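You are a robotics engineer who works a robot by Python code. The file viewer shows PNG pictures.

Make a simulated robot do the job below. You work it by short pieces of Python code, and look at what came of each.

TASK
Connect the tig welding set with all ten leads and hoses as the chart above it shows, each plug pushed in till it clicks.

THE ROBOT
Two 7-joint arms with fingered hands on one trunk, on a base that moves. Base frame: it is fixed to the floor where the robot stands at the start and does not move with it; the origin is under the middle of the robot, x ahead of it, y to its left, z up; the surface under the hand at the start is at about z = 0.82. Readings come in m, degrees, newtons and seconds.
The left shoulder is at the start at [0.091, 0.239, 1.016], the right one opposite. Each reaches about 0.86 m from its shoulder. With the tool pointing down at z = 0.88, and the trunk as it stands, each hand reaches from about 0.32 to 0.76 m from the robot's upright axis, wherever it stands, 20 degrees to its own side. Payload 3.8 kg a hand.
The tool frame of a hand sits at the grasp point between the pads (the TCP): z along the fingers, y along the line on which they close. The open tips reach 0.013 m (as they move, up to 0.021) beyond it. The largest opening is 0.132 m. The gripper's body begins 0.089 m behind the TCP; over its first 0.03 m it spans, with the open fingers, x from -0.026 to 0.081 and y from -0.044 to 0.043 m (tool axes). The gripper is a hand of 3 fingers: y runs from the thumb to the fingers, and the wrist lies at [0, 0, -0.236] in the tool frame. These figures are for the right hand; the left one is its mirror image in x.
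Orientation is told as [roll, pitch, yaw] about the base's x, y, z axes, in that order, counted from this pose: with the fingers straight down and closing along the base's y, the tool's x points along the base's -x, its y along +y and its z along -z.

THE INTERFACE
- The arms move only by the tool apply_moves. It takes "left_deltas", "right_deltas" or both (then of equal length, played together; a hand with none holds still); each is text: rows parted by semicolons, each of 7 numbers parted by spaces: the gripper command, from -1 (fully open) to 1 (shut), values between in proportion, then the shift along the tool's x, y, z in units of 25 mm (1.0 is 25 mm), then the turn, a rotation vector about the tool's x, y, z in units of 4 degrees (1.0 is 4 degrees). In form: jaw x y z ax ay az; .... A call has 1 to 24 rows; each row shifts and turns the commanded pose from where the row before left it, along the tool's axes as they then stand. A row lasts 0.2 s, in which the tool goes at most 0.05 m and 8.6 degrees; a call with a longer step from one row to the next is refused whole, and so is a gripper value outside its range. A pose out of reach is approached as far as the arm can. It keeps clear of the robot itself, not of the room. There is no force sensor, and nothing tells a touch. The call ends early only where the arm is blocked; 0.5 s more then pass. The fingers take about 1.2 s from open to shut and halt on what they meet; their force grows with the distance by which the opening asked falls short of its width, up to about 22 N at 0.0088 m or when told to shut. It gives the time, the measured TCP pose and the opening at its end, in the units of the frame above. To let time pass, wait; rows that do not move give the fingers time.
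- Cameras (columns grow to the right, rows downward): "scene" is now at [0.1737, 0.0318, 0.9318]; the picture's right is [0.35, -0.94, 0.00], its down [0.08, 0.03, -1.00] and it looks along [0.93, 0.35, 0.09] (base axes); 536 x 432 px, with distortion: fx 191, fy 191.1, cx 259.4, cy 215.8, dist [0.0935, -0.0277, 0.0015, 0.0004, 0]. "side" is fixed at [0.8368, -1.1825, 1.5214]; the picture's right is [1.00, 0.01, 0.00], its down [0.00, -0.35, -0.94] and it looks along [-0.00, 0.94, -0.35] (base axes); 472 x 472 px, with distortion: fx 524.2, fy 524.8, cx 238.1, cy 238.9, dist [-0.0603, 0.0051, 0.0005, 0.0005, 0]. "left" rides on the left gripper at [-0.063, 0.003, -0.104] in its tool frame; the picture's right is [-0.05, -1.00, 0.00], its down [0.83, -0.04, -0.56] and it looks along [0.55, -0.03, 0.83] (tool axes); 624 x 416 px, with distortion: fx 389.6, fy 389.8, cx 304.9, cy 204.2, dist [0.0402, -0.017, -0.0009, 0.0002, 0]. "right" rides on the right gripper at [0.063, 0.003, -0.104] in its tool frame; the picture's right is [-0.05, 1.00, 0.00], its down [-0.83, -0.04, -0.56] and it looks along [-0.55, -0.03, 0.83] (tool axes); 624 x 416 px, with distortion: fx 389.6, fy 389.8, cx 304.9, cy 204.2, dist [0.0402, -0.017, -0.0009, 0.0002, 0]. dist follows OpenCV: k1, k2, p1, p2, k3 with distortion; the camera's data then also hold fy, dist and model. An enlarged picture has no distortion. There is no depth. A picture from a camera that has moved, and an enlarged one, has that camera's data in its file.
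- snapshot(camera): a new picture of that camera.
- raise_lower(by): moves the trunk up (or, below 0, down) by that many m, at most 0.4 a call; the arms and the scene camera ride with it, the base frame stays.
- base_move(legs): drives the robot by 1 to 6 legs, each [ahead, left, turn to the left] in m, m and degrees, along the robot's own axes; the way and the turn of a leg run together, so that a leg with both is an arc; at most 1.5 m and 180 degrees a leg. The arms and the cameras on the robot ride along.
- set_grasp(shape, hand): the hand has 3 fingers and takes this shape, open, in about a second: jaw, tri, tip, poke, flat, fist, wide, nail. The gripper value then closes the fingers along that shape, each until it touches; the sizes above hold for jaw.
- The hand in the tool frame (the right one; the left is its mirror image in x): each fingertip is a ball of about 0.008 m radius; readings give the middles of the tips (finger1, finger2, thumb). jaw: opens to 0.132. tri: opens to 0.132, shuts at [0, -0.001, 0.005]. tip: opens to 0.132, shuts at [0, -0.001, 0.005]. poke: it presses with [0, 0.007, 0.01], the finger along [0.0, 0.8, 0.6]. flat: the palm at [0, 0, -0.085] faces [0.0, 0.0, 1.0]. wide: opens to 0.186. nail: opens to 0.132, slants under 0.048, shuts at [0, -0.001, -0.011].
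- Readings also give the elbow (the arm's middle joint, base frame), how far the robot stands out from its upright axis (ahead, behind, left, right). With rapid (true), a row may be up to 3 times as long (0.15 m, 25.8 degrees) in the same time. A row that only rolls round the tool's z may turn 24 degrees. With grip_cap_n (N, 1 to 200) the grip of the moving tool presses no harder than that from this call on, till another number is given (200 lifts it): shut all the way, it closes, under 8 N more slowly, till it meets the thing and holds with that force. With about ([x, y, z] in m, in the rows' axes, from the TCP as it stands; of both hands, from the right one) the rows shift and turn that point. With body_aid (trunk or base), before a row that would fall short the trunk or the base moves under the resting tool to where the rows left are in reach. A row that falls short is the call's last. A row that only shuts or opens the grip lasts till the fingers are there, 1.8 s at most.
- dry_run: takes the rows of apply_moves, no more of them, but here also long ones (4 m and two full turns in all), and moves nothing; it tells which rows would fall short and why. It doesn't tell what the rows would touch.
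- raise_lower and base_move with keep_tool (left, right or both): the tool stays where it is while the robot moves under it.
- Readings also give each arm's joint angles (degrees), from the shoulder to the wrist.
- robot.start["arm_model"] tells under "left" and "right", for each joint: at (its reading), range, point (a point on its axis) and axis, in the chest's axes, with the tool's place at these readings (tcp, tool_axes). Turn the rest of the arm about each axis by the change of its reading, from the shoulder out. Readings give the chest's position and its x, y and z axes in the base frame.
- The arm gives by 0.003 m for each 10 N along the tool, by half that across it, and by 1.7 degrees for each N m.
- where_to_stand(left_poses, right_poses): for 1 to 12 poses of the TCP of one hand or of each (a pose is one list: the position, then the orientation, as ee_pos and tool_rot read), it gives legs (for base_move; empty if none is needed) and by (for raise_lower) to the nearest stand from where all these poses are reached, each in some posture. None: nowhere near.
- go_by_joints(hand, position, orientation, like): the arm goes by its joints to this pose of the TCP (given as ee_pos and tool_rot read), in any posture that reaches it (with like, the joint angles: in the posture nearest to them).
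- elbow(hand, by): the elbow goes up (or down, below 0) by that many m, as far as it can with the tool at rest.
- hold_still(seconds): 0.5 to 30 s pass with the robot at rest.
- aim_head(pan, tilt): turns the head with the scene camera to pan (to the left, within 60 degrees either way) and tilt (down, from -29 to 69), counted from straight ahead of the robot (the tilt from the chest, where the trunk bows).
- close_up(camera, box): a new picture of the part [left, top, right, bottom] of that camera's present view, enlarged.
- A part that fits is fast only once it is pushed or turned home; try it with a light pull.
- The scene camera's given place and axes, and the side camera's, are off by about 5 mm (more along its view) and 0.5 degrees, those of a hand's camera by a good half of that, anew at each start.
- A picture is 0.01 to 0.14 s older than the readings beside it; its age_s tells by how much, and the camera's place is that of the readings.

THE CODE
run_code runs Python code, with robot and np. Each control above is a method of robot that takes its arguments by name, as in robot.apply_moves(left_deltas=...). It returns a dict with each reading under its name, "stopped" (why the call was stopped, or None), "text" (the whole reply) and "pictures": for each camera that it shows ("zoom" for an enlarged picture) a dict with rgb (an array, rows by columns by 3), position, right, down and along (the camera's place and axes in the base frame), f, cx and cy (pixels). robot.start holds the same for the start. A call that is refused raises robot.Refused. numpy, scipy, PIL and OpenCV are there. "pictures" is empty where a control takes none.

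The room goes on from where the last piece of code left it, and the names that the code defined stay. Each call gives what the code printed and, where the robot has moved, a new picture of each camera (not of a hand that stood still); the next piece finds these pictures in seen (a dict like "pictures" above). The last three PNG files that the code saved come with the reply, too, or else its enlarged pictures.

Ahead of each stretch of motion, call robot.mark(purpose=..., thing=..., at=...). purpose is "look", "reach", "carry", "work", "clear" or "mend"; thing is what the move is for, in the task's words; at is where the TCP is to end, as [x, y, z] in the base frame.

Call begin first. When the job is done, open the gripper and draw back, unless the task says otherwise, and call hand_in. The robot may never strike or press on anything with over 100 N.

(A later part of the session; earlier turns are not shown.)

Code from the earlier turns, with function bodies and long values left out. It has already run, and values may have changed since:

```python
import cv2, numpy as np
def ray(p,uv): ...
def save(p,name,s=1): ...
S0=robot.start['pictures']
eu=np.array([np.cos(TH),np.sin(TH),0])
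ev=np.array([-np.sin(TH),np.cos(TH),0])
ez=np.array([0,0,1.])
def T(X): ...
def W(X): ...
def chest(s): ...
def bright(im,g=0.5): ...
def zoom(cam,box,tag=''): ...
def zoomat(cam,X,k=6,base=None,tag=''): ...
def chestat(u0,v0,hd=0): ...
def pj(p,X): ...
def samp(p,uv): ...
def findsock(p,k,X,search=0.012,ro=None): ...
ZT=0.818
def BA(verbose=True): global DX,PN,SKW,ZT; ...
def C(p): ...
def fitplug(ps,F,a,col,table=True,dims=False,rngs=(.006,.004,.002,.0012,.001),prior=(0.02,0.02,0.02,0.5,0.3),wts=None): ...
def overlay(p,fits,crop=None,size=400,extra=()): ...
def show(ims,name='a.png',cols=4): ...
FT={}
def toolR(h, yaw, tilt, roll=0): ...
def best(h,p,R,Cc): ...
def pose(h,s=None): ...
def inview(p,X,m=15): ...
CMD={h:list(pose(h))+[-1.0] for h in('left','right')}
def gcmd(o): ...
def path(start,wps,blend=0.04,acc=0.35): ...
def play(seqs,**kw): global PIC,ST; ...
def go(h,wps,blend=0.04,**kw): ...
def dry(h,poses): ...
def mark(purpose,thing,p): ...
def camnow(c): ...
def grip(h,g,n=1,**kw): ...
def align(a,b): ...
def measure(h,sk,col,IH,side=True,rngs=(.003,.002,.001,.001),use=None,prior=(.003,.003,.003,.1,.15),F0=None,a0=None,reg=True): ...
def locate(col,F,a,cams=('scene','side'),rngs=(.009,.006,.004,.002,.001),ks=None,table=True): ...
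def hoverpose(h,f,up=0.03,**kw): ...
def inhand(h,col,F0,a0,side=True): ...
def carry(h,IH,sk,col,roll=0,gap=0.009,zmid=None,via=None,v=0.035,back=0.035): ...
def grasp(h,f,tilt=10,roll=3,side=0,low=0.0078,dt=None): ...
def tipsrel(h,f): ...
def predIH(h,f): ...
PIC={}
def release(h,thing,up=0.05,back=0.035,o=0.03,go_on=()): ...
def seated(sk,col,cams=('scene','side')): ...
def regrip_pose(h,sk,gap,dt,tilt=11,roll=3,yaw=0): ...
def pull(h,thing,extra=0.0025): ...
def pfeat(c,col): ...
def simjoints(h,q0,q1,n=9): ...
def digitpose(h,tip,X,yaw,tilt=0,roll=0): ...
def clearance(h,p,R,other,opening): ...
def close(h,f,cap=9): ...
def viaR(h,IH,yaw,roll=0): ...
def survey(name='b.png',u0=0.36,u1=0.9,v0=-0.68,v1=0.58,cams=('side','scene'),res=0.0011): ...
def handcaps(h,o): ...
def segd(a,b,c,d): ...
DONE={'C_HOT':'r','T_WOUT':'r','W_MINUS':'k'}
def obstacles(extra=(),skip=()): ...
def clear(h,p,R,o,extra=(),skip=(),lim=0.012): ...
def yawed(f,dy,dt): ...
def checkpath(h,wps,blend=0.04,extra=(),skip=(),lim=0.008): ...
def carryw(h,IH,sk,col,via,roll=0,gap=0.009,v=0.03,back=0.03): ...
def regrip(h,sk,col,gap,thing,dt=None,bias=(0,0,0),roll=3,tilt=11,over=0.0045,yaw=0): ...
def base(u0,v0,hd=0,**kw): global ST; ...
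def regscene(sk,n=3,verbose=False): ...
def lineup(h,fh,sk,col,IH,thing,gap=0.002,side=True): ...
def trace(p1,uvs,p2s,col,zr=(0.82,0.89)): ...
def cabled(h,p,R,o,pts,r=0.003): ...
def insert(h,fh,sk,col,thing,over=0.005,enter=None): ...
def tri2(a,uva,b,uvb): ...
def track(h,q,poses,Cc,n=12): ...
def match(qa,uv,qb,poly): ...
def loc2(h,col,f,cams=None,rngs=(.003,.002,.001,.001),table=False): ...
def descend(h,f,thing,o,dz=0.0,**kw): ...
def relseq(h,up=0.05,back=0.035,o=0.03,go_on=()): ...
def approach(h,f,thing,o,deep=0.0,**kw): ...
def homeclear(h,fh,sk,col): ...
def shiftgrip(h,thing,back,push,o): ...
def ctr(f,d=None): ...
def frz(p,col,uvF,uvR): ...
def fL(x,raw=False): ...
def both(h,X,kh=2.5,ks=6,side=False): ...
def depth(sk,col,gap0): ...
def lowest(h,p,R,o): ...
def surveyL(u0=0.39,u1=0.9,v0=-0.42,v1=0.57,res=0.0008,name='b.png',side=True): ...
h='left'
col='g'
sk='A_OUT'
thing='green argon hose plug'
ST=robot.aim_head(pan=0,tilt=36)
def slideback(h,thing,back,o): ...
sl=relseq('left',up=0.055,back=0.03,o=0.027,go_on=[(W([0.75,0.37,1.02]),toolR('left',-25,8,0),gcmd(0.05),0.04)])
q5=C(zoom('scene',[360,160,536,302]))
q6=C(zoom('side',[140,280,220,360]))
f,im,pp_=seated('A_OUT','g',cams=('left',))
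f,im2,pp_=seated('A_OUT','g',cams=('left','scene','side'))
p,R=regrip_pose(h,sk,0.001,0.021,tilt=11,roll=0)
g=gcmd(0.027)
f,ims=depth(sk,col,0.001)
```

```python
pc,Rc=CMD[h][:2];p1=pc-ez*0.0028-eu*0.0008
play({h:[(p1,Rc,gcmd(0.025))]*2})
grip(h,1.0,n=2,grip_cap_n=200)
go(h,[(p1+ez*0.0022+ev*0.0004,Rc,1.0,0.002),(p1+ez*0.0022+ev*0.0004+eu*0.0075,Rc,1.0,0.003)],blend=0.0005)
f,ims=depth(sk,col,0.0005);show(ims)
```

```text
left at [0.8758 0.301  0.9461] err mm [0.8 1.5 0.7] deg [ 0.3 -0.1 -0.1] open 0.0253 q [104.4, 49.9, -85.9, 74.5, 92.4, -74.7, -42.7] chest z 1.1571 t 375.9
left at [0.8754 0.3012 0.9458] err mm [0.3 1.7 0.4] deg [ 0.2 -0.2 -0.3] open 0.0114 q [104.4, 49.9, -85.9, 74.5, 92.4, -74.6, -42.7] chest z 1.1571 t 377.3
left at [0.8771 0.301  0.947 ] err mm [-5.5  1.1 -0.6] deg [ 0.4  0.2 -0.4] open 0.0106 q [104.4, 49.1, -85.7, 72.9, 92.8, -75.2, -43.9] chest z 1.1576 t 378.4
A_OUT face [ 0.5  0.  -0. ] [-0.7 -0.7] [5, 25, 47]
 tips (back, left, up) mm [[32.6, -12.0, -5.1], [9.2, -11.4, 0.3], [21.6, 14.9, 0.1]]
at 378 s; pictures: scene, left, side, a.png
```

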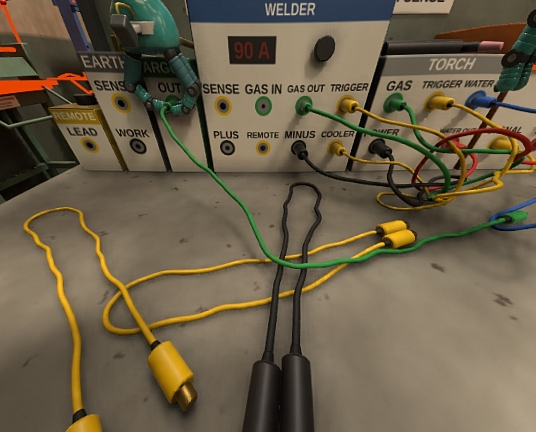

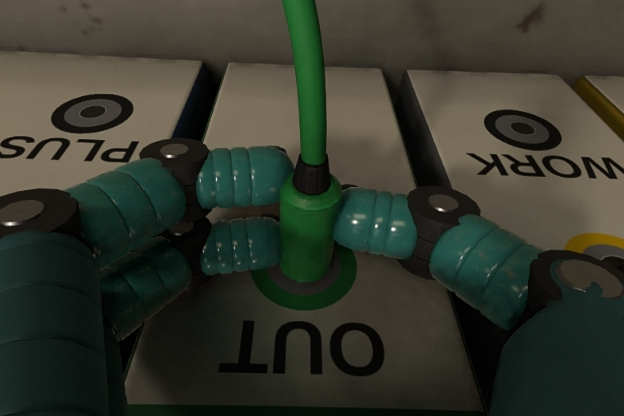

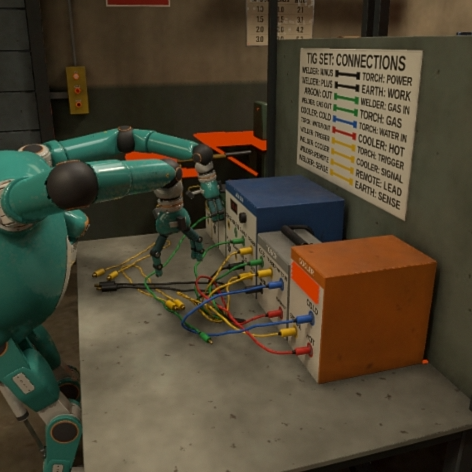

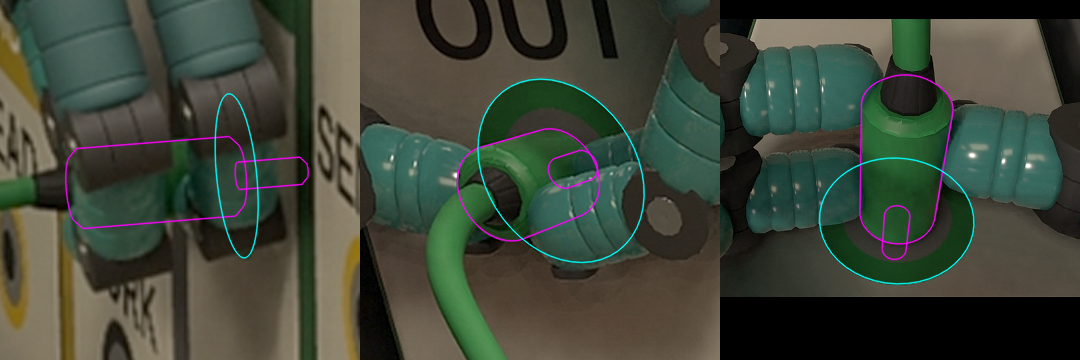

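```python
pull(h,thing+' in ARGON OUT')
sl=relseq('left',up=0.055,back=0.03,o=0.027,go_on=[(W([0.75,0.37,1.02]),toolR('left',-25,8,0),gcmd(0.05),0.04)])
mark('clear',thing+' in ARGON OUT',sl[-1][0]);play({'left':sl});PIC.clear()
def seated(sk,col,cams=('side',),gap0=0.0005,quiet=False):
    ps=[]
    for c in cams:
        if c=='scene': regscene(sk)
        base_=S0['side'] if c=='side' else camnow(c)
        if not inview(C(base_),SKW[sk],5): continue
        q=C(zoomat(c,SKW[sk]-eu*0.015,6 if c in('side','scene') else 2.5,base_));r=findsock(q,sk,SKW[sk],0.003)
        if r and r['n']>=45:
            o,v=ray(q,r['uv']);d=SKW[sk]-o;d-=v*(v@d);q['position']=q['position']+d
        ps.append(q)
    f=fitplug(ps,SKW[sk]-eu*gap0,eu,col,table=False,rngs=(.002,.0015,.001,.001),prior=(.004,.0002,.0002,.02,.08))
    print(sk,'face',(T(f['F']-SKW[sk])*1000).round(1),np.degrees(f['x'][3:5]).round(1),f['n'])
    return f,[overlay(q,[f],size=300,crop=0.036) for q in ps],ps
ims=[]
for k in DONE: ims+=seated(k,DONE[k])[1]
show(ims,cols=5)
```

```text
left at [0.8759 0.2996 0.9474] err mm [ 2.3 -0.3 -0.2] deg [ 0.3 -0.2 -0.2] open 0.0098 q [104.4, 50.0, -85.6, 74.6, 92.2, -75.0, -42.7] chest z 1.1577 t 379.3
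left at [0.7496 0.3727 1.0206] err mm [-0.4  2.7  0.6] deg [-0.3  0.1 -0.2] open 0.0498 q [106.1, 76.1, -80.5, 105.1, 101.3, -80.6, -63.0] chest z 1.1598 t 381.7
C_HOT face [-0.1  0.1  0.1] [-0.1 -2.1] [46]
T_WOUT face [0. 0. 0.] [-0.   0.1] [58]
W_MINUS face [-0.1  0.   0.1] [0.  2.1] [72]
T_POWER face [-0.6  0.1  0.1] [-0.2 -0.2] [74]
W_COOLER face [ 0.5 -0.  -0. ] [-0.1  0. ] [56]
C_SIGNAL face [0.3 0.  0.1] [-0.1 -0.9] [59]
T_GAS face [-0.1  0.   0. ] [0.  0.6] [38]
T_TRIG face [ 0. -0. -0.] [0. 1.] [59]
W_TRIG face [0.6 0.  0. ] [0.1 2. ] [53]
W_GASOUT face [-0.  0.  0.] [-0.  -0.2] [33]
C_COLD face [-0.6  0.   0.1] [-0.  -1.6] [34]
T_WIN face [-0.4  0.   0. ] [-0.  -1.4] [38]
A_OUT face [-0.1  0.   0. ] [-0.1 -0.2] [37]
at 382 s; pictures: scene, left, side, a.png
```

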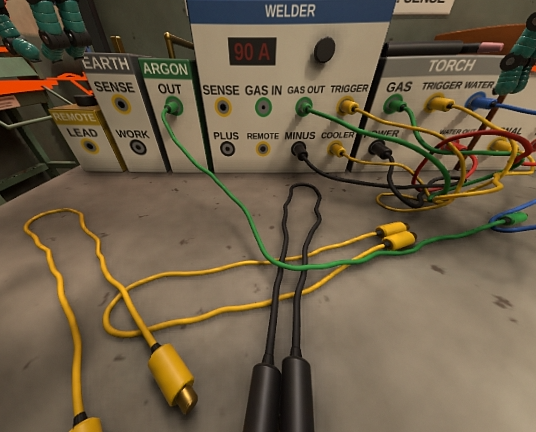

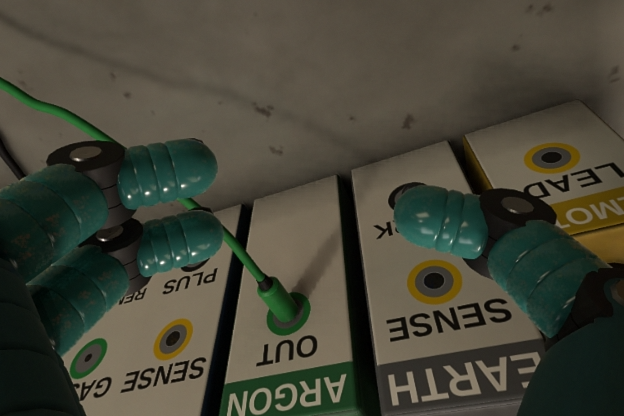

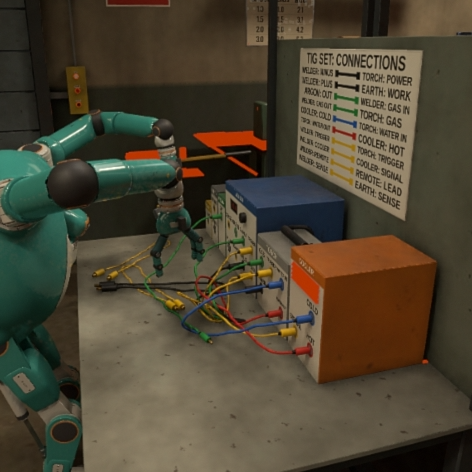

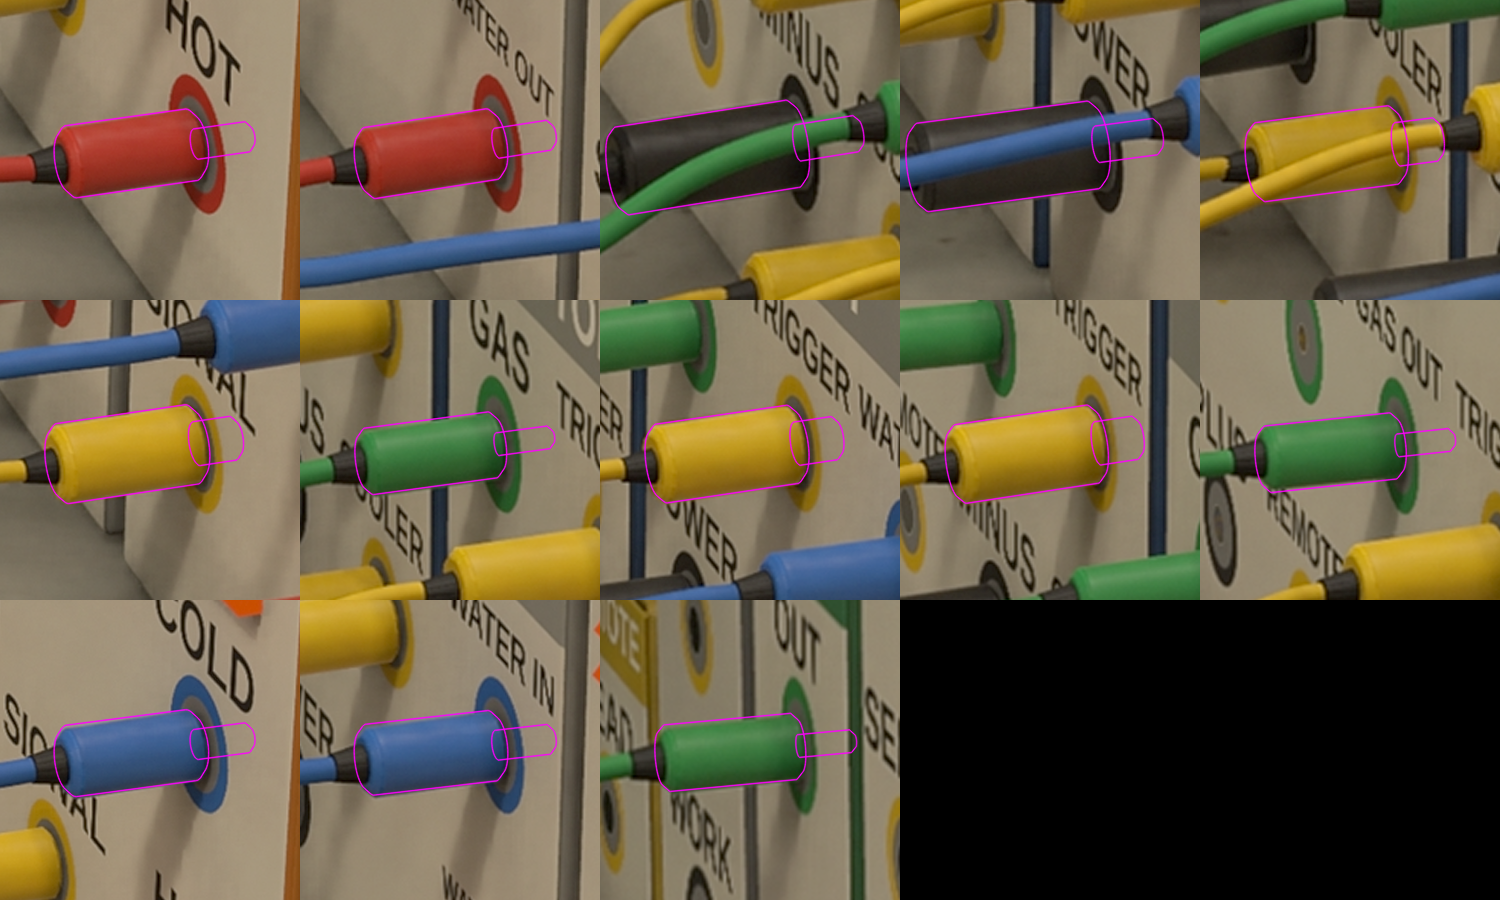

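```python
def strip(k):
    q=C(zoomat('side',SKW[k]-eu*0.022,6,S0['side']));r=findsock(q,k,SKW[k],0.003)
    o,v=ray(q,r['uv']);d=SKW[k]-o;d-=v*(v@d);q['position']=q['position']+d
    view=SKW[k]-eu*0.03-q['position'];up=np.cross(eu,view);up/=np.linalg.norm(up);up*=np.sign(up[2])
    us=np.arange(-0.065,0.012,0.0001);zs=np.arange(0.014,-0.014,-0.0001)
    X=SKW[k]+us[None,:,None]*eu+zs[:,None,None]*up
    im=bright(np.nan_to_num(samp(q,pj(q,X))).clip(0,255).astype(np.uint8),0.7).copy()
    for x in (-0.045,-0.034,0): cv2.line(im,(int((x+0.065)/0.0001),0),(int((x+0.065)/0.0001),280),(255,255,255),1)
    cv2.putText(im,k,(5,20),0,0.7,(255,255,255),2);return im
show([strip(k) for k in ('C_HOT','T_WOUT','C_COLD','T_WIN','T_GAS','A_OUT')],cols=2)
```

```text
at 382 s; pictures: a.png
```

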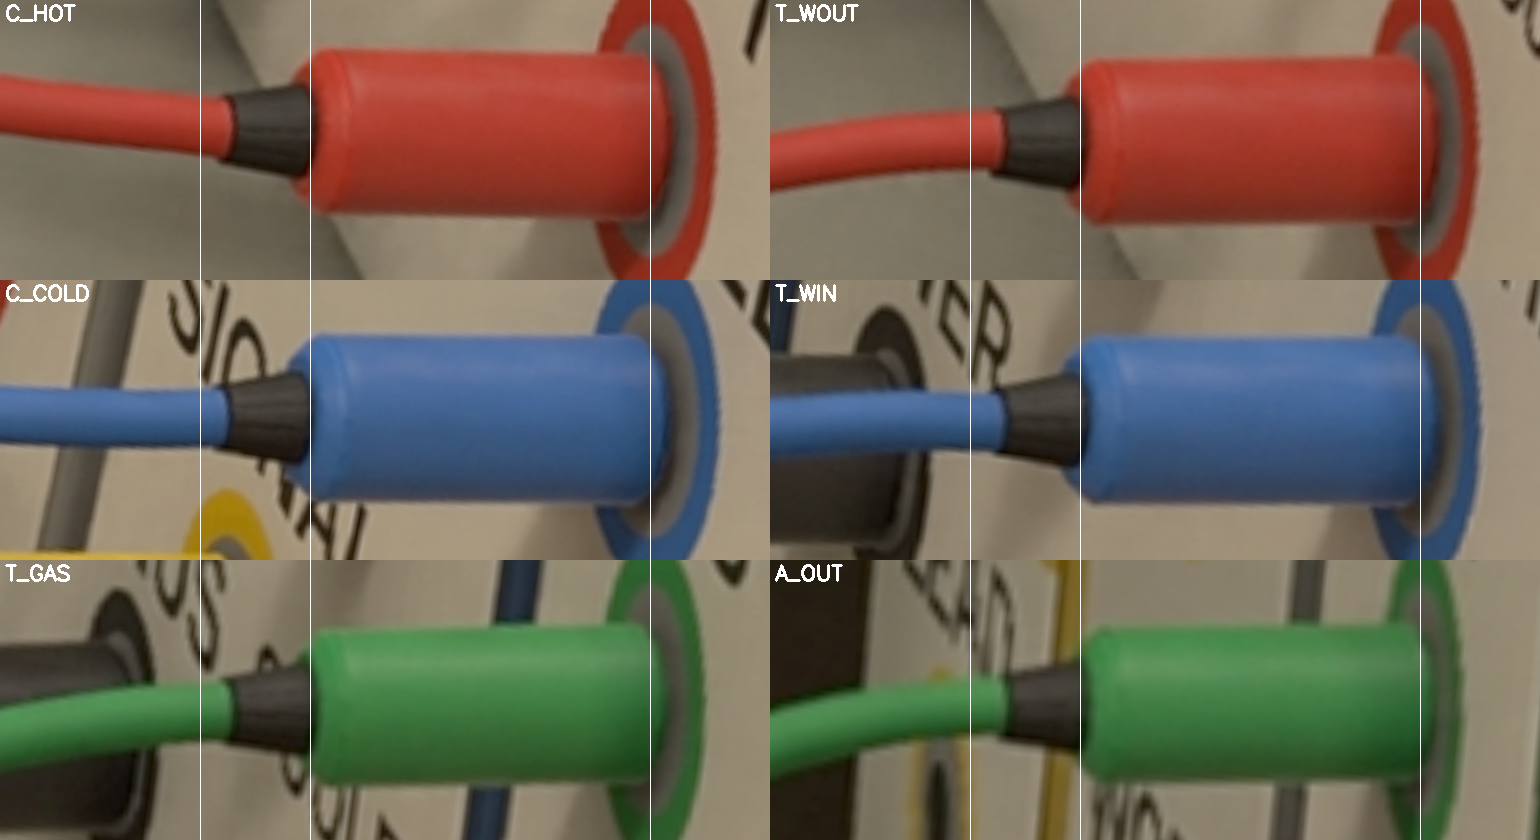

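```python
s1=np.array([(758,72),(790,88),(850,115),(905,138)])-[536,0];s2=np.array([(762,85),(800,100),(850,135),(885,180),(940,228)])-[536,0]
for uv in [(232,122),(260,115),(300,110),(350,104),(400,98)]:
    print('YD1',[(T(X).round(3).tolist(),round(e*1000,1)) for X,e in (match(q5,uv,q6,s1),match(q5,uv,q6,s2))])
for uv in [(245,133),(280,122),(330,98),(380,75)]:
    print('YD2',[(T(X).round(3).tolist(),round(e*1000,1)) for X,e in (match(q5,uv,q6,s1),match(q5,uv,q6,s2))])
gS=np.array([(690,165),(720,182),(755,203),(790,240),(830,268),(890,310)])-[536,0]
for uv in [(180,272),(205,252),(240,238),(280,233),(330,220)]:
    X,e=match(q5,uv,q6,gS);print('g',T(X).round(4),round(e*1000,1))
tipT1=[0,-0.060,0.004]
SW=[digitpose('right',tipT1,X,yw,tl,-12) for X,yw,tl in (([0.675,-0.120,ZT+0.012],0,16),([0.59,-0.11,ZT+0.0118],0,-5),([0.485,-0.085,ZT+0.0115],0,-24))]
for p_,R_ in SW: print(T(p_),[T(p_+R_@np.array(t)).round(3) for t in([0.012,0.059,0.005],[0.063,0,-0.104],[0,0,-0.236])],best('right',p_,R_,chest(ST)))
dry('right',[(SW[0][0]-SW[0][1][:,2]*0.09,SW[0][1])]+SW)
```

```text
YD1 [([0.682, -0.099, 0.875], np.float64(0.1)), ([0.702, -0.12, 0.862], np.float64(2.7))]
YD1 [([0.681, -0.108, 0.88], np.float64(0.1)), ([0.7, -0.13, 0.867], np.float64(2.7))]
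YD1 [([0.67, -0.112, 0.889], np.float64(0.0)), ([0.697, -0.143, 0.872], np.float64(0.5))]
YD1 [([0.66, -0.118, 0.898], np.float64(0.8)), ([0.697, -0.164, 0.876], np.float64(0.0))]
YD1 [([0.657, -0.131, 0.903], np.float64(3.0)), ([0.699, -0.187, 0.878], np.float64(0.0))]
YD2 [([0.664, -0.088, 0.882], np.float64(2.2)), ([0.707, -0.134, 0.854], np.float64(0.0))]
YD2 [([0.663, -0.099, 0.888], np.float64(1.2)), ([0.673, -0.11, 0.881], np.float64(0.1))]
YD2 [([0.677, -0.129, 0.89], np.float64(0.1)), ([0.696, -0.152, 0.878], np.float64(2.6))]
YD2 [([0.693, -0.163, 0.893], np.float64(0.0)), ([0.676, -0.146, 0.898], np.float64(7.0))]
g [ 0.6382 -0.0708  0.8265] 0.1
g [ 0.6548 -0.0947  0.8224] 0.0
g [ 0.6807 -0.1369  0.8073] 0.1
g [ 0.6551 -0.1229  0.8338] 0.0
g [ 0.6729 -0.1648  0.826 ] 0.0
[ 0.6739 -0.0621  0.8478] [array([ 0.664, -0.003,  0.852]), array([ 0.585, -0.079,  0.929]), array([ 0.609, -0.109,  1.07 ])] (17, 127, 51)
[ 0.5903 -0.0521  0.8477] [array([0.578, 0.006, 0.856]), array([ 0.537, -0.075,  0.954]), array([ 0.611, -0.101,  1.078])] (16, 128, 76)
[ 0.4866 -0.0271  0.8471] [array([0.474, 0.031, 0.86 ]), array([ 0.471, -0.052,  0.965]), array([ 0.583, -0.072,  1.058])] (12, 132, 68)
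every row is in reach
right fingertips at the last pose, as now bent (base frame): [[0.444, 0.167, 0.857], [0.465, 0.176, 0.848], [0.488, 0.062, 0.83]]
at 382 s; pictures: scene, side
```

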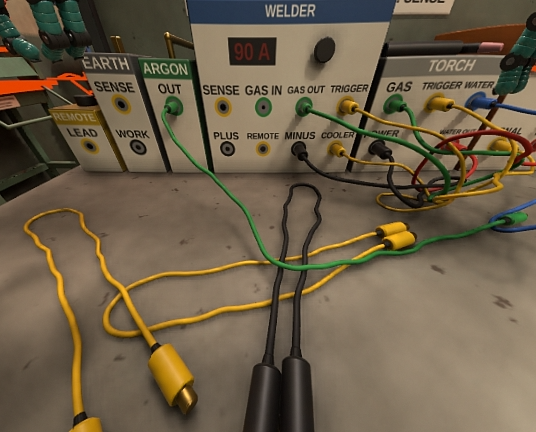

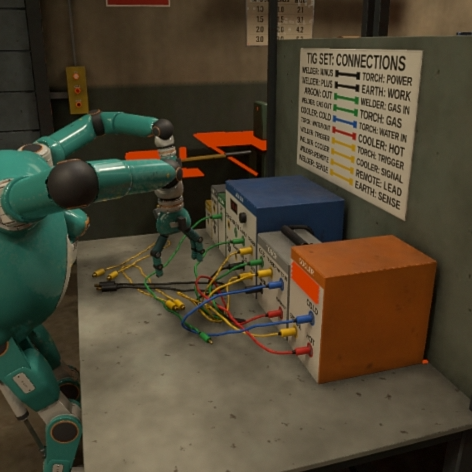

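```python
h='right';g=gcmd(0.1)
SW=[digitpose('right',tipT1,X,yw,tl,-12) for X,yw,tl in (([0.676,-0.118,ZT+0.0112],0,22),([0.60,-0.11,ZT+0.0105],0,0),([0.49,-0.085,ZT+0.0112],0,-24))]
z0=SW[0][1][:,2]
mark('work','green argon hose (draw it clear of the yellow plugs and the blue hose)',SW[2][0])
go(h,[(SW[0][0]-z0*0.10,SW[0][1],g,0.035),(SW[0][0]-z0*0.02,SW[0][1],g,0.02),(SW[0][0],SW[0][1],g,0.008)],blend=0.02);PIC.clear()
pp,RR=pose(h);print('thumb',T(pp+RR@np.array(ST['right_fingertips'][2])))
q5=C(zoom('scene',[360,160,536,302]));q6=C(zoom('side',[140,280,220,360]))
show([bright(x['rgb'],0.8) for x in (q5,q6)],'b.png')
```

```text
right at [ 0.6748 -0.0601  0.847 ] err mm [ 0.3 -0.   0.2] deg [-0.3  0.  -0.1] open 0.0985 q [92.8, 77.9, -99.9, 132.9, 51.1, -49.6, 3.6] chest z 1.1581 t 385.3
thumb [ 0.6766 -0.1179  0.831 ]
at 385 s; pictures: scene, right, side, b.png
```

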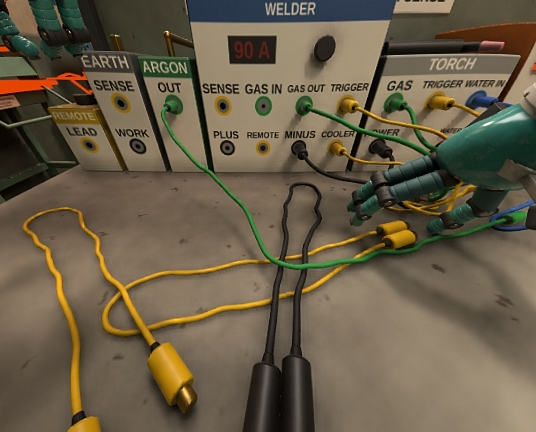

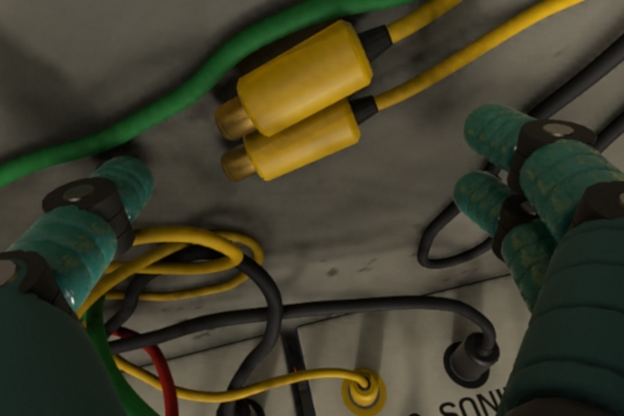

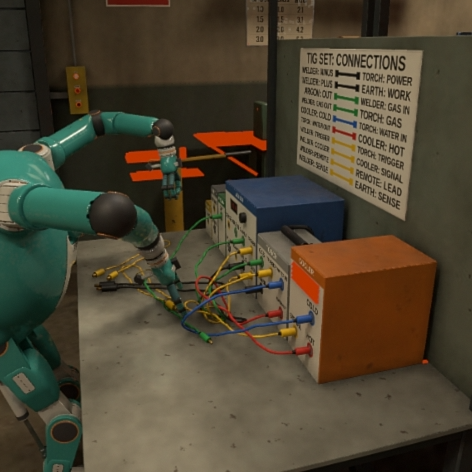

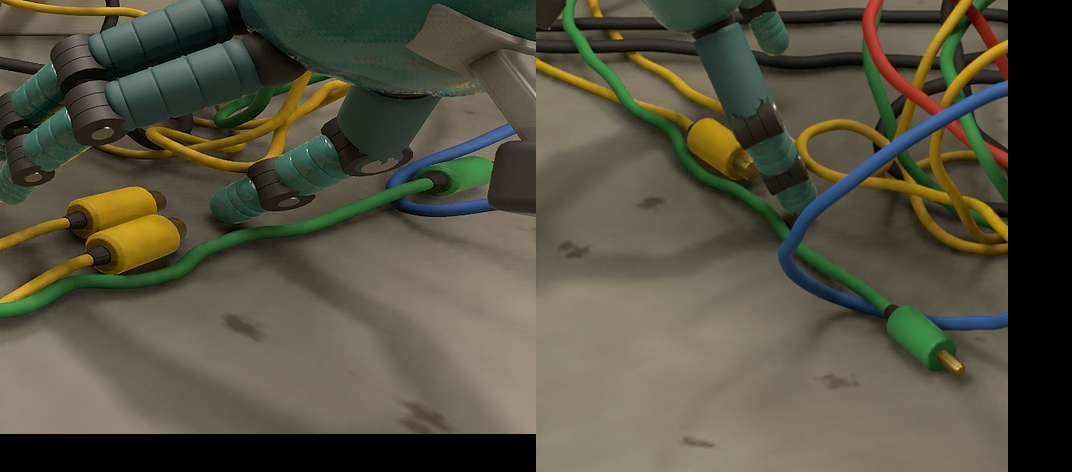

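```python
SW=[digitpose('right',tipT1,X,yw,tl,-12) for X,yw,tl in (([0.655,-0.118,ZT+0.0098],0,14),([0.60,-0.112,ZT+0.0095],0,-2),([0.49,-0.09,ZT+0.0105],0,-24))]
go(h,[(SW[0][0],SW[0][1],g,0.01),(SW[1][0],SW[1][1],g,0.018),(SW[2][0],SW[2][1],g,0.018)],blend=0.01);PIC.clear()
pp,RR=pose(h);print('thumb',T(pp+RR@np.array(ST['right_fingertips'][2])))
q6=C(zoom('side',[95,260,235,400]));save(bright(q6['rgb'],0.8),'b.png')
```

```text
right at [ 0.4934 -0.0317  0.8466] err mm [1.8 0.4 0.5] deg [-0.9 -0.2  0.1] open 0.0992 q [96.3, 71.2, -103.0, 131.7, 105.7, -58.0, -24.4] chest z 1.1594 t 388.1
thumb [ 0.4919 -0.0897  0.8311]
at 388 s; pictures: scene, right, side, b.png
```

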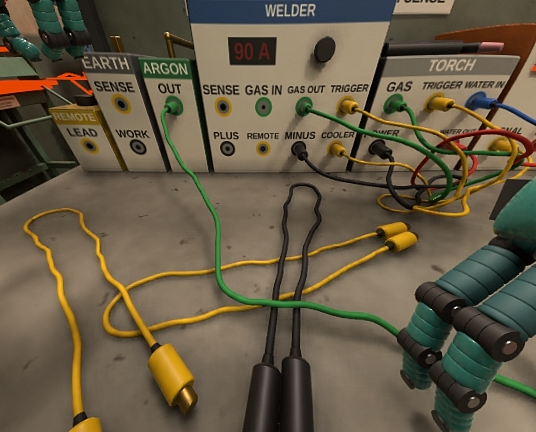

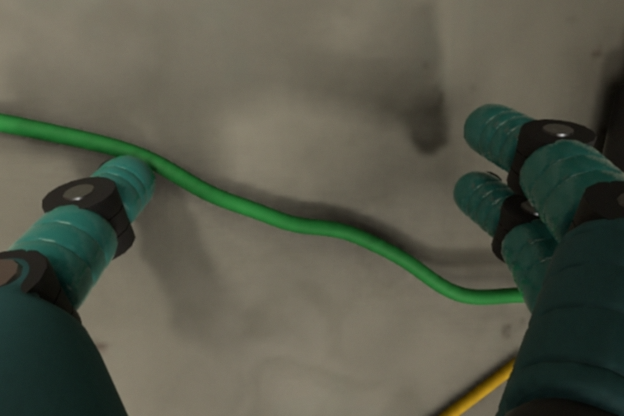

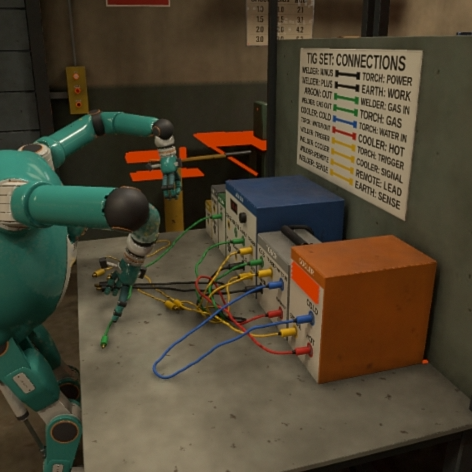

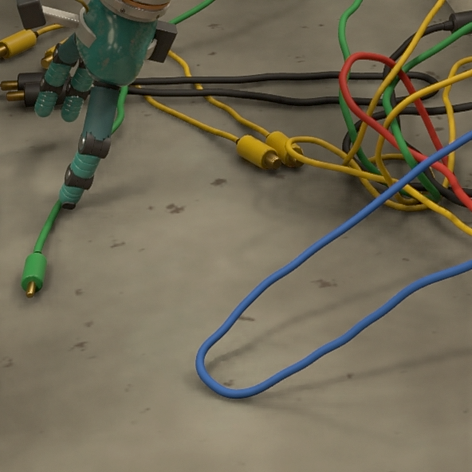

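```python
ps0=C(camnow('scene'));ims=[]
for n,c_,uF,uR in (('YBb','y',(405,227),(382,231)),('YBa','y',(413,238),(390,244))):
    F,a=frz(ps0,c_,uF,uR);FT[n],im=locate(c_,F,a,cams=('scene','side'),rngs=(.005,.003,.002,.001));ims+=im
F,a=frz(q6,'g',(31,281),(37,258));FT['G1y'],im=locate('g',F,a,cams=('side',),rngs=(.005,.003,.002,.001));ims+=im
show(ims,cols=5)
A_,B_=FT['YBa'],FT['YBb']
for d in (0.036,0.05,0.06): print(d,T(ctr(A_,d)),T(ctr(B_,d)),np.linalg.norm(ctr(A_,d)-ctr(B_,d)))
for hh in('left','right'):
  for u0,v0 in ((0.2544,0.1357),(0.19,0.1357),(0.19,0.08),(0.16,0.1357)):
    print(hh,u0,v0,[best(hh,*grasp(hh,FT[n],tilt=9),chestat(u0,v0)) for n in('G1y','K1a','K1b','YAa','YAb')],[best(hh,*regrip_pose(hh,s_,0,0.021,tilt=10,roll=8),chestat(u0,v0)) for s_ in('W_GASIN','W_PLUS','E_WORK','R_LEAD')])
```

```text
y face [ 0.6771 -0.0753  0.8293] yaw -72.4 pitch -0.4 [55, 38]
y face [ 0.6568 -0.0735  0.8292] yaw -63.9 pitch -0.9 [46, 39]
g face [ 0.4537 -0.2102  0.8275] yaw -99.3 pitch -0.2 [46]
0.036 [ 0.6409 -0.0412  0.8297] [ 0.6663 -0.041   0.8295] 0.025325540393308022
0.05 [ 0.6348 -0.0286  0.83  ] [ 0.662  -0.0277  0.8296] 0.027278294534553015
0.06 [ 0.6304 -0.0197  0.8301] [ 0.659  -0.0181  0.8297] 0.028684974451927164
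left 0.2544 0.1357 [(0, 59, -23), (23, 121, 24), (27, 117, 21), (11, 133, 47), (2, 142, 50)] [(38, 58, 27), (33, 66, 33), (55, 72, 59), (43, 64, 63)]
left 0.19 0.1357 [None, (33, 111, 29), (15, 106, 8), (22, 122, 48), (12, 132, 53)] [None, (29, 31, 18), (40, 42, 44), (23, 25, 44)]
left 0.19 0.08 [(13, 70, -10), None, (10, 114, 13), (18, 126, 57), (9, 135, 64)] [(28, 30, 21), (16, 40, -7), (34, 36, 47), None]
left 0.16 0.1357 [None, (38, 106, 29), (41, 102, 26), (28, 116, 48), (18, 126, 53)] [None, None, None, None]
right 0.2544 0.1357 [None, None, (17, 127, 35), None, (7, 105, 4)] [(47, 62, 32), (36, 42, 13), None, None]
right 0.19 0.1357 [(1, 143, 82), (30, 114, 33), (27, 117, 37), (35, 98, 16), None] [(11, 13, 10), None, None, None]
right 0.19 0.08 [(0, 139, 147), (39, 105, 23), (35, 109, 27), (29, 86, 6), (23, 84, 0)] [None, None, None, None]
right 0.16 0.1357 [(5, 139, 84), (35, 109, 33), (33, 111, 37), (38, 92, 15), (33, 92, 10)] [None, None, None, None]
at 388 s; pictures: a.png
```

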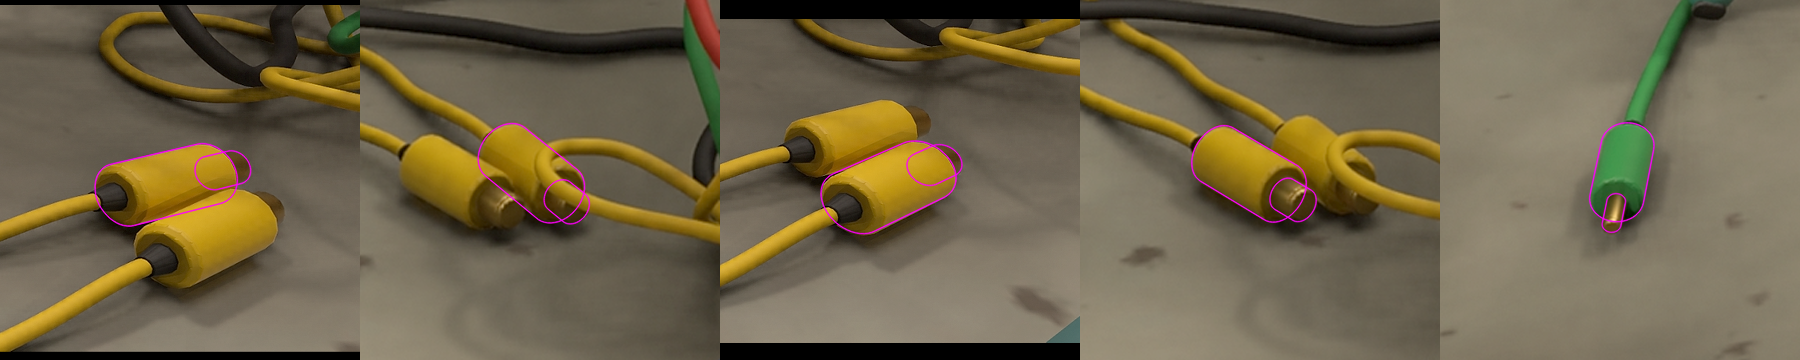

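```python
g=gcmd(0.088);tipT2=[0,-0.053,0.004]
SW=[digitpose('right',tipT2,X,-66,4,-12) for X in ([0.6490,-0.028,ZT+0.0115],[0.631,-0.037,ZT+0.0115],[0.622,-0.061,ZT+0.0115],[0.602,-0.071,ZT+0.0115])]
pc,Rc=CMD[h][:2]
wps=[(pc+W([0.008,0,0.045]),Rc,gcmd(0.1),0.025),(W([0.62,-0.02,0.92]),toolR(h,-40,-5,-12),g,0.035),(SW[0][0]+ez*0.035,SW[0][1],g,0.025)]
dry(h,wps+SW)
mark('reach','yellow remote lead (part its two plugs)',SW[0][0])
go(h,wps,blend=0.03);PIC.clear()
pp,RR=pose(h);print('tips',[T(pp+RR@np.array(t)) for t in ST['right_fingertips']])
ims=[]
for n in('YBa','YBb'):
    FT[n],im=locate('y',FT[n]['F'],FT[n]['a'],cams=('right','scene','side'),rngs=(.004,.003,.002,.001));ims+=im
show(ims,cols=3)
A_,B_=FT['YBa'],FT['YBb'];print(T(ctr(A_,0.05)),T(ctr(B_,0.05)))
```

```text
every row is in reach
right fingertips at the last pose, as now bent (base frame): [[0.67, 0.189, 0.849], [0.686, 0.171, 0.852], [0.592, 0.105, 0.828]]
right at [ 0.6966 -0.006   0.8792] err mm [ 1.1  1.  -1.7] deg [ 0.1  0.2 -0. ] open 0.0875 q [109.8, 60.3, -104.3, 120.4, 77.8, -59.9, 63.0] chest z 1.1596 t 391.7
tips [array([0.7394, 0.0261, 0.8844]), array([0.7494, 0.0036, 0.8858]), array([ 0.6498, -0.0277,  0.864 ])]
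y face [ 0.6569 -0.0735  0.8291] yaw -63.0 pitch -0.8 [10, 58, 35]
y face [ 0.6778 -0.0743  0.8288] yaw -72.6 pitch -0.3 [70, 13, 32]
[ 0.6342 -0.0289  0.8298] [ 0.6629 -0.0266  0.829 ]
at 392 s; pictures: scene, right, side, a.png
```

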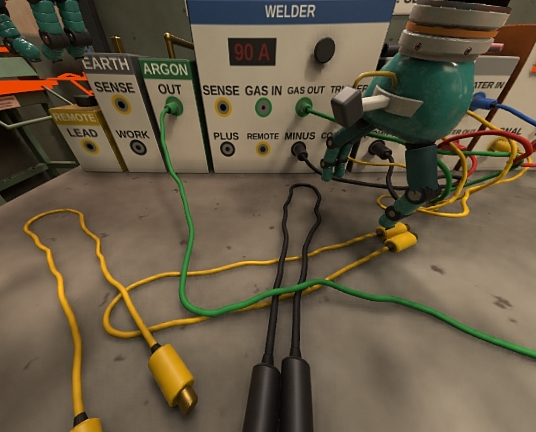

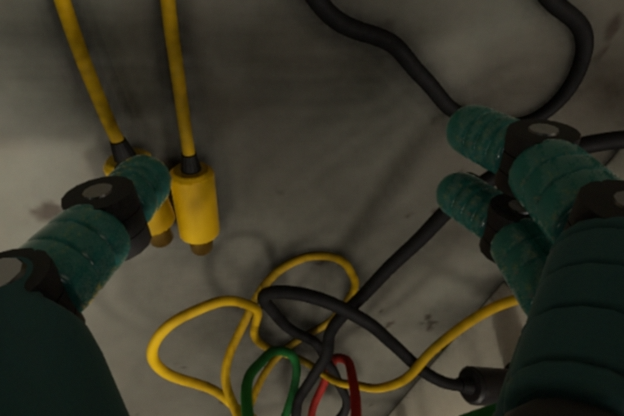

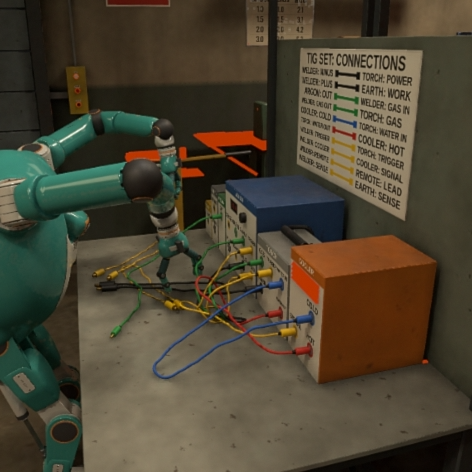

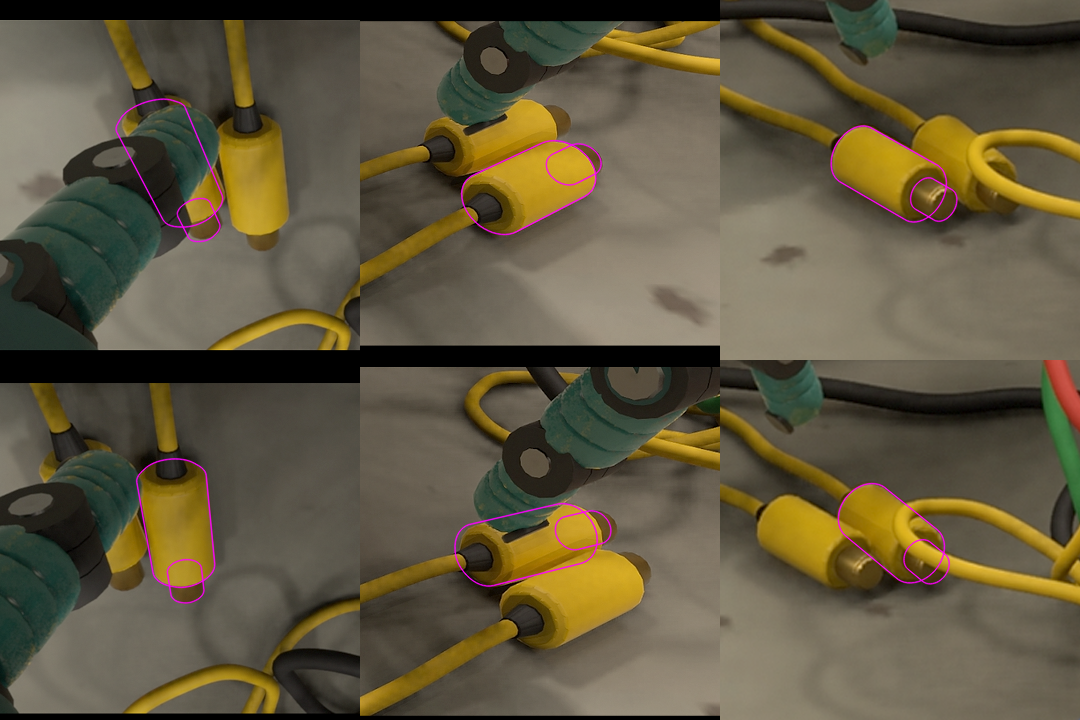

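```python
h='right';col='y';sk='W_REMOTE';thing='yellow remote lead plug'
print(T(pose(h)[0]),T(CMD[h][0]))
mark('work','yellow remote lead (part its two plugs)',SW[3][0])
play({h:path(CMD[h],[(SW[0][0]+ez*0.016,SW[0][1],g,0.012),(SW[0][0],SW[0][1],g,0.007),(SW[1][0],SW[1][1],g,0.009),(SW[2][0],SW[2][1],g,0.01),(SW[3][0],SW[3][1],g,0.01),(SW[3][0]+W([0.006,0.002,0.018]),SW[3][1],g,0.01)],0.003)})
p,R=grasp(h,FT['YBb'],tilt=9,roll=3,dt=0.0215);mark('reach',thing,p)
go(h,[(SW[3][0]+W([0.012,0.002,0.04]),SW[3][1],gcmd(0.07),0.02),(p+ez*0.048,R,gcmd(0.028),0.018)],blend=0.01);PIC.clear()
f=loc2(h,col,FT['YBb'],cams=('right','scene','side'),rngs=(.008,.005,.003,.002,.001),table=True)
```

```text
[ 0.6966 -0.006   0.8792] [ 0.6955 -0.007   0.8809]
right at [ 0.6548 -0.0483  0.863 ] err mm [ 0.3 -0.3 -0.9] deg [ 0.1  0.1 -0. ] open 0.0884 q [105.9, 68.5, -106.0, 130.1, 69.7, -59.6, 66.1] chest z 1.1596 t 394.8
right at [ 0.6724 -0.0562  0.8637] err mm [-0.3 -1.  -1.5] deg [ 0.1  0.2 -0.2] open 0.0313 q [108.0, 60.9, -106.2, 118.8, 83.2, -66.9, 63.7] chest z 1.1616 t 396.2
y face [ 0.6777 -0.0765  0.8291] yaw -70.7 pitch -0.1 [74, 82, 50]
at 396 s; pictures: scene, right, side, a.png
```

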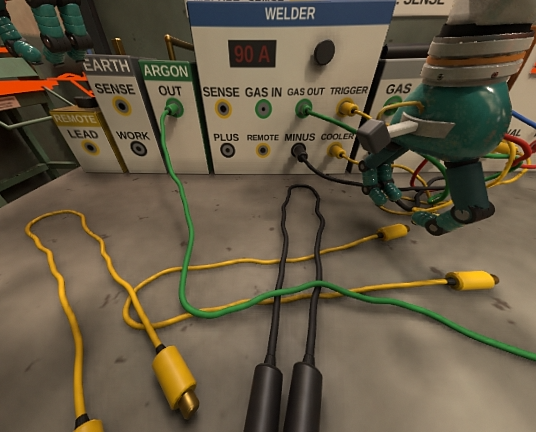

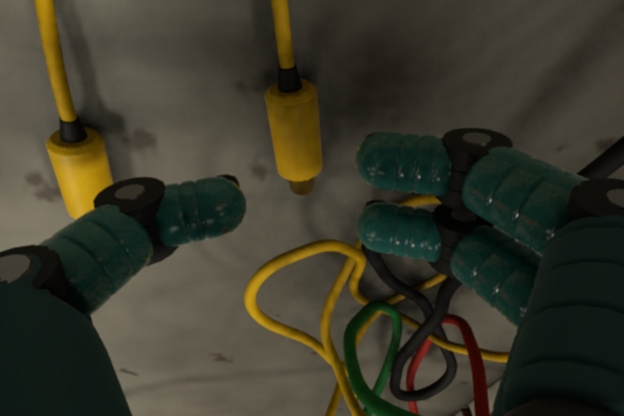

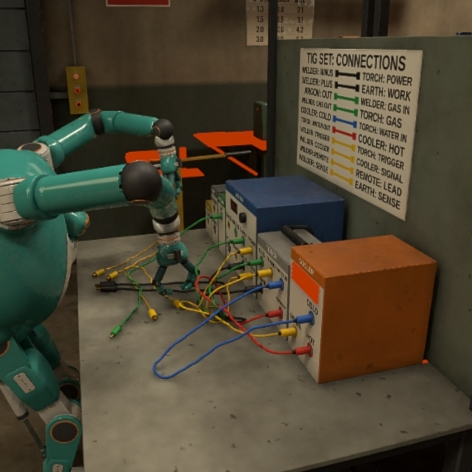

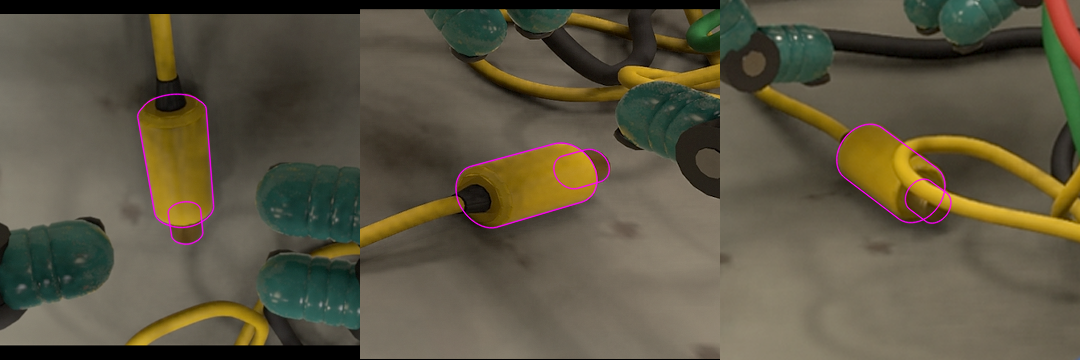

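```python
descend(h,f,thing,0.028,dz=-0.0005,tilt=9,roll=3,dt=0.0215)
grip(h,1.0,n=3,grip_cap_n=12);tipsrel(h,f);PIC.clear()
fh,IH=inhand(h,col,f['F'],f['a'],side=True)
```

```text
right at [ 0.6733 -0.0559  0.8184] err mm [1.  1.1 0.6] deg [-0.1  0.  -0.1] open 0.0289 q [105.1, 58.2, -109.3, 117.1, 77.4, -63.4, 64.9] chest z 1.1576 t 397.5
 tips (back, left, up) mm [[34.6, 24.5, -0.7], [10.9, 23.5, 3.2], [23.0, -21.6, -0.5]]
right at [ 0.6747 -0.0559  0.8178] err mm [2.4 1.1 0. ] deg [ 0.   0.  -0.2] open 0.0163 q [105.1, 58.2, -109.3, 117.1, 77.3, -63.2, 65.0] chest z 1.1576 t 398.6
 tips (back, left, up) mm [[34.0, 18.3, -1.6], [10.2, 17.7, 1.5], [22.3, -14.5, 0.3]]
in tool [-0.0219 -0.0021 -0.008 ] [-0.987  0.014  0.16 ] [-70.2  -0.3] [63, 55, 44]
 tips (back, left, up) mm [[33.7, 17.5, -1.5], [9.9, 16.6, 1.7], [22.4, -15.5, 0.4]]
at 399 s; pictures: scene, right, side, a.png
```

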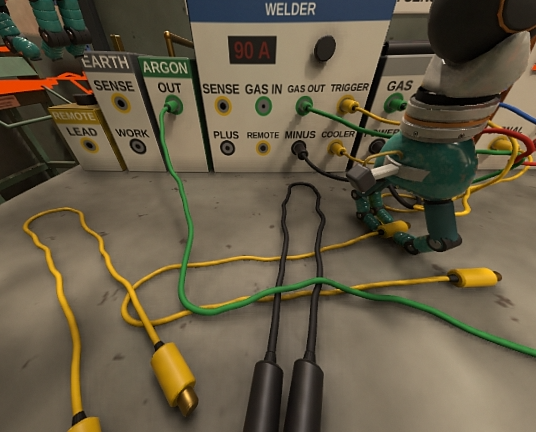

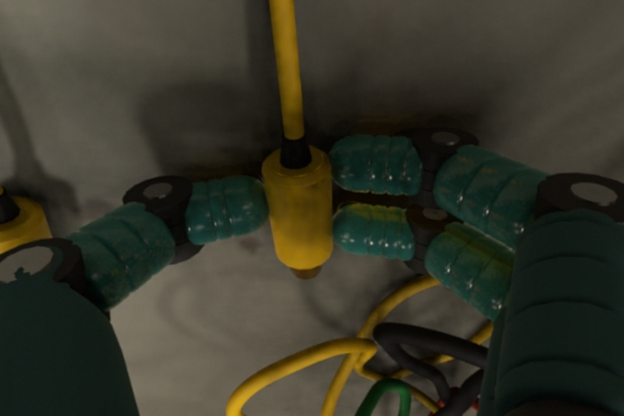

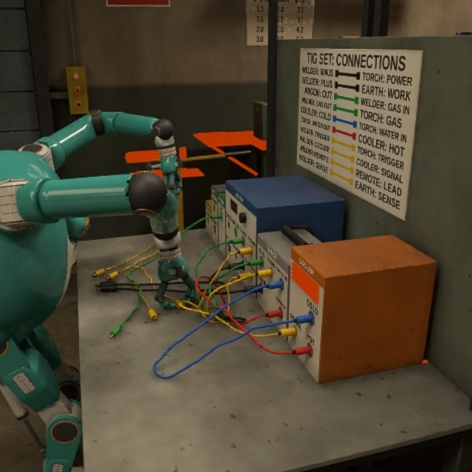

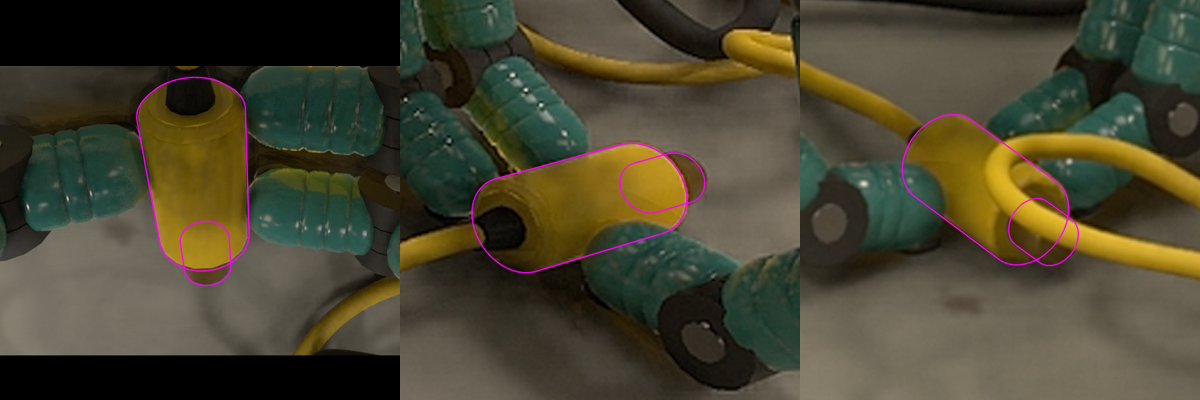

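```python
IH=(np.array([-0.0215,-0.0015,-0.008]),np.array([-0.987,0.0,0.16]));IH=(IH[0],IH[1]/np.linalg.norm(IH[1]))
pc,Rc=CMD[h][:2]
wps=[(pc+ez*0.002,Rc,1.0,0.001),(pc+W([0.002,0.012,0.05]),toolR(h,-65,10,-2),1.0,0.02)]+carryw(h,IH,sk,col,via=[([0.715,0.045,0.895],-25,0),([0.785,0.12,0.885],0,4)],roll=5,gap=0.009,v=0.028,back=0.025)
checkpath(h,wps);dry(h,wps)
mark('carry',thing+' to WELDER REMOTE',wps[-1][0])
go(h,wps);PIC.clear()
fh,IH,pcs=measure(h,sk,col,IH,rngs=(.005,.003,.002,.001,.001),prior=(.004,.004,.004,.15,.25));tipsrel(h,fh);homeclear(h,fh,sk,col)
```

```text
path clearance {}
every row is in reach
right fingertips at the last pose, as now bent (base frame): [[0.765, 0.381, 0.875], [0.788, 0.388, 0.878], [0.785, 0.354, 0.881]]
right at [0.8571 0.124  0.8646] err mm [ 1.  -1.1 -3.5] deg [ 0.1 -0.1 -0.1] open 0.0135 q [107.3, 21.6, -97.5, 56.0, 95.7, -71.0, -33.4] chest z 1.1579 t 402.8
 right shift [-0. -0. -0.] n116 r[16.53 11.57]; scene shift [-0.   0.2 -0.1] n86 r[16.55 11.57]; side shift [-0.1  0.1  0.2] n76 r[16.29 10.77];
tip-socket [-7.  -1.4 -1.9] face [-17.4  -1.3  -2.4] yaw,pitch [-0.5  2.3] [47, 35, 40] sd [0.2 0.2 0.1] [0.4 0.4]
in tool [-0.0228 -0.0017 -0.0089] [-0.9924 -0.0104  0.1228] was [-0.0215 -0.0015 -0.008 ] [-0.9871  0.      0.16  ]
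 tips (back, left, up) mm [[35.1, 15.2, -2.7], [11.0, 15.9, -1.2], [23.3, -15.8, 1.8]]
{'panel': (3.2, 'f_mid')}
at 403 s; pictures: scene, right, side, a.png
```

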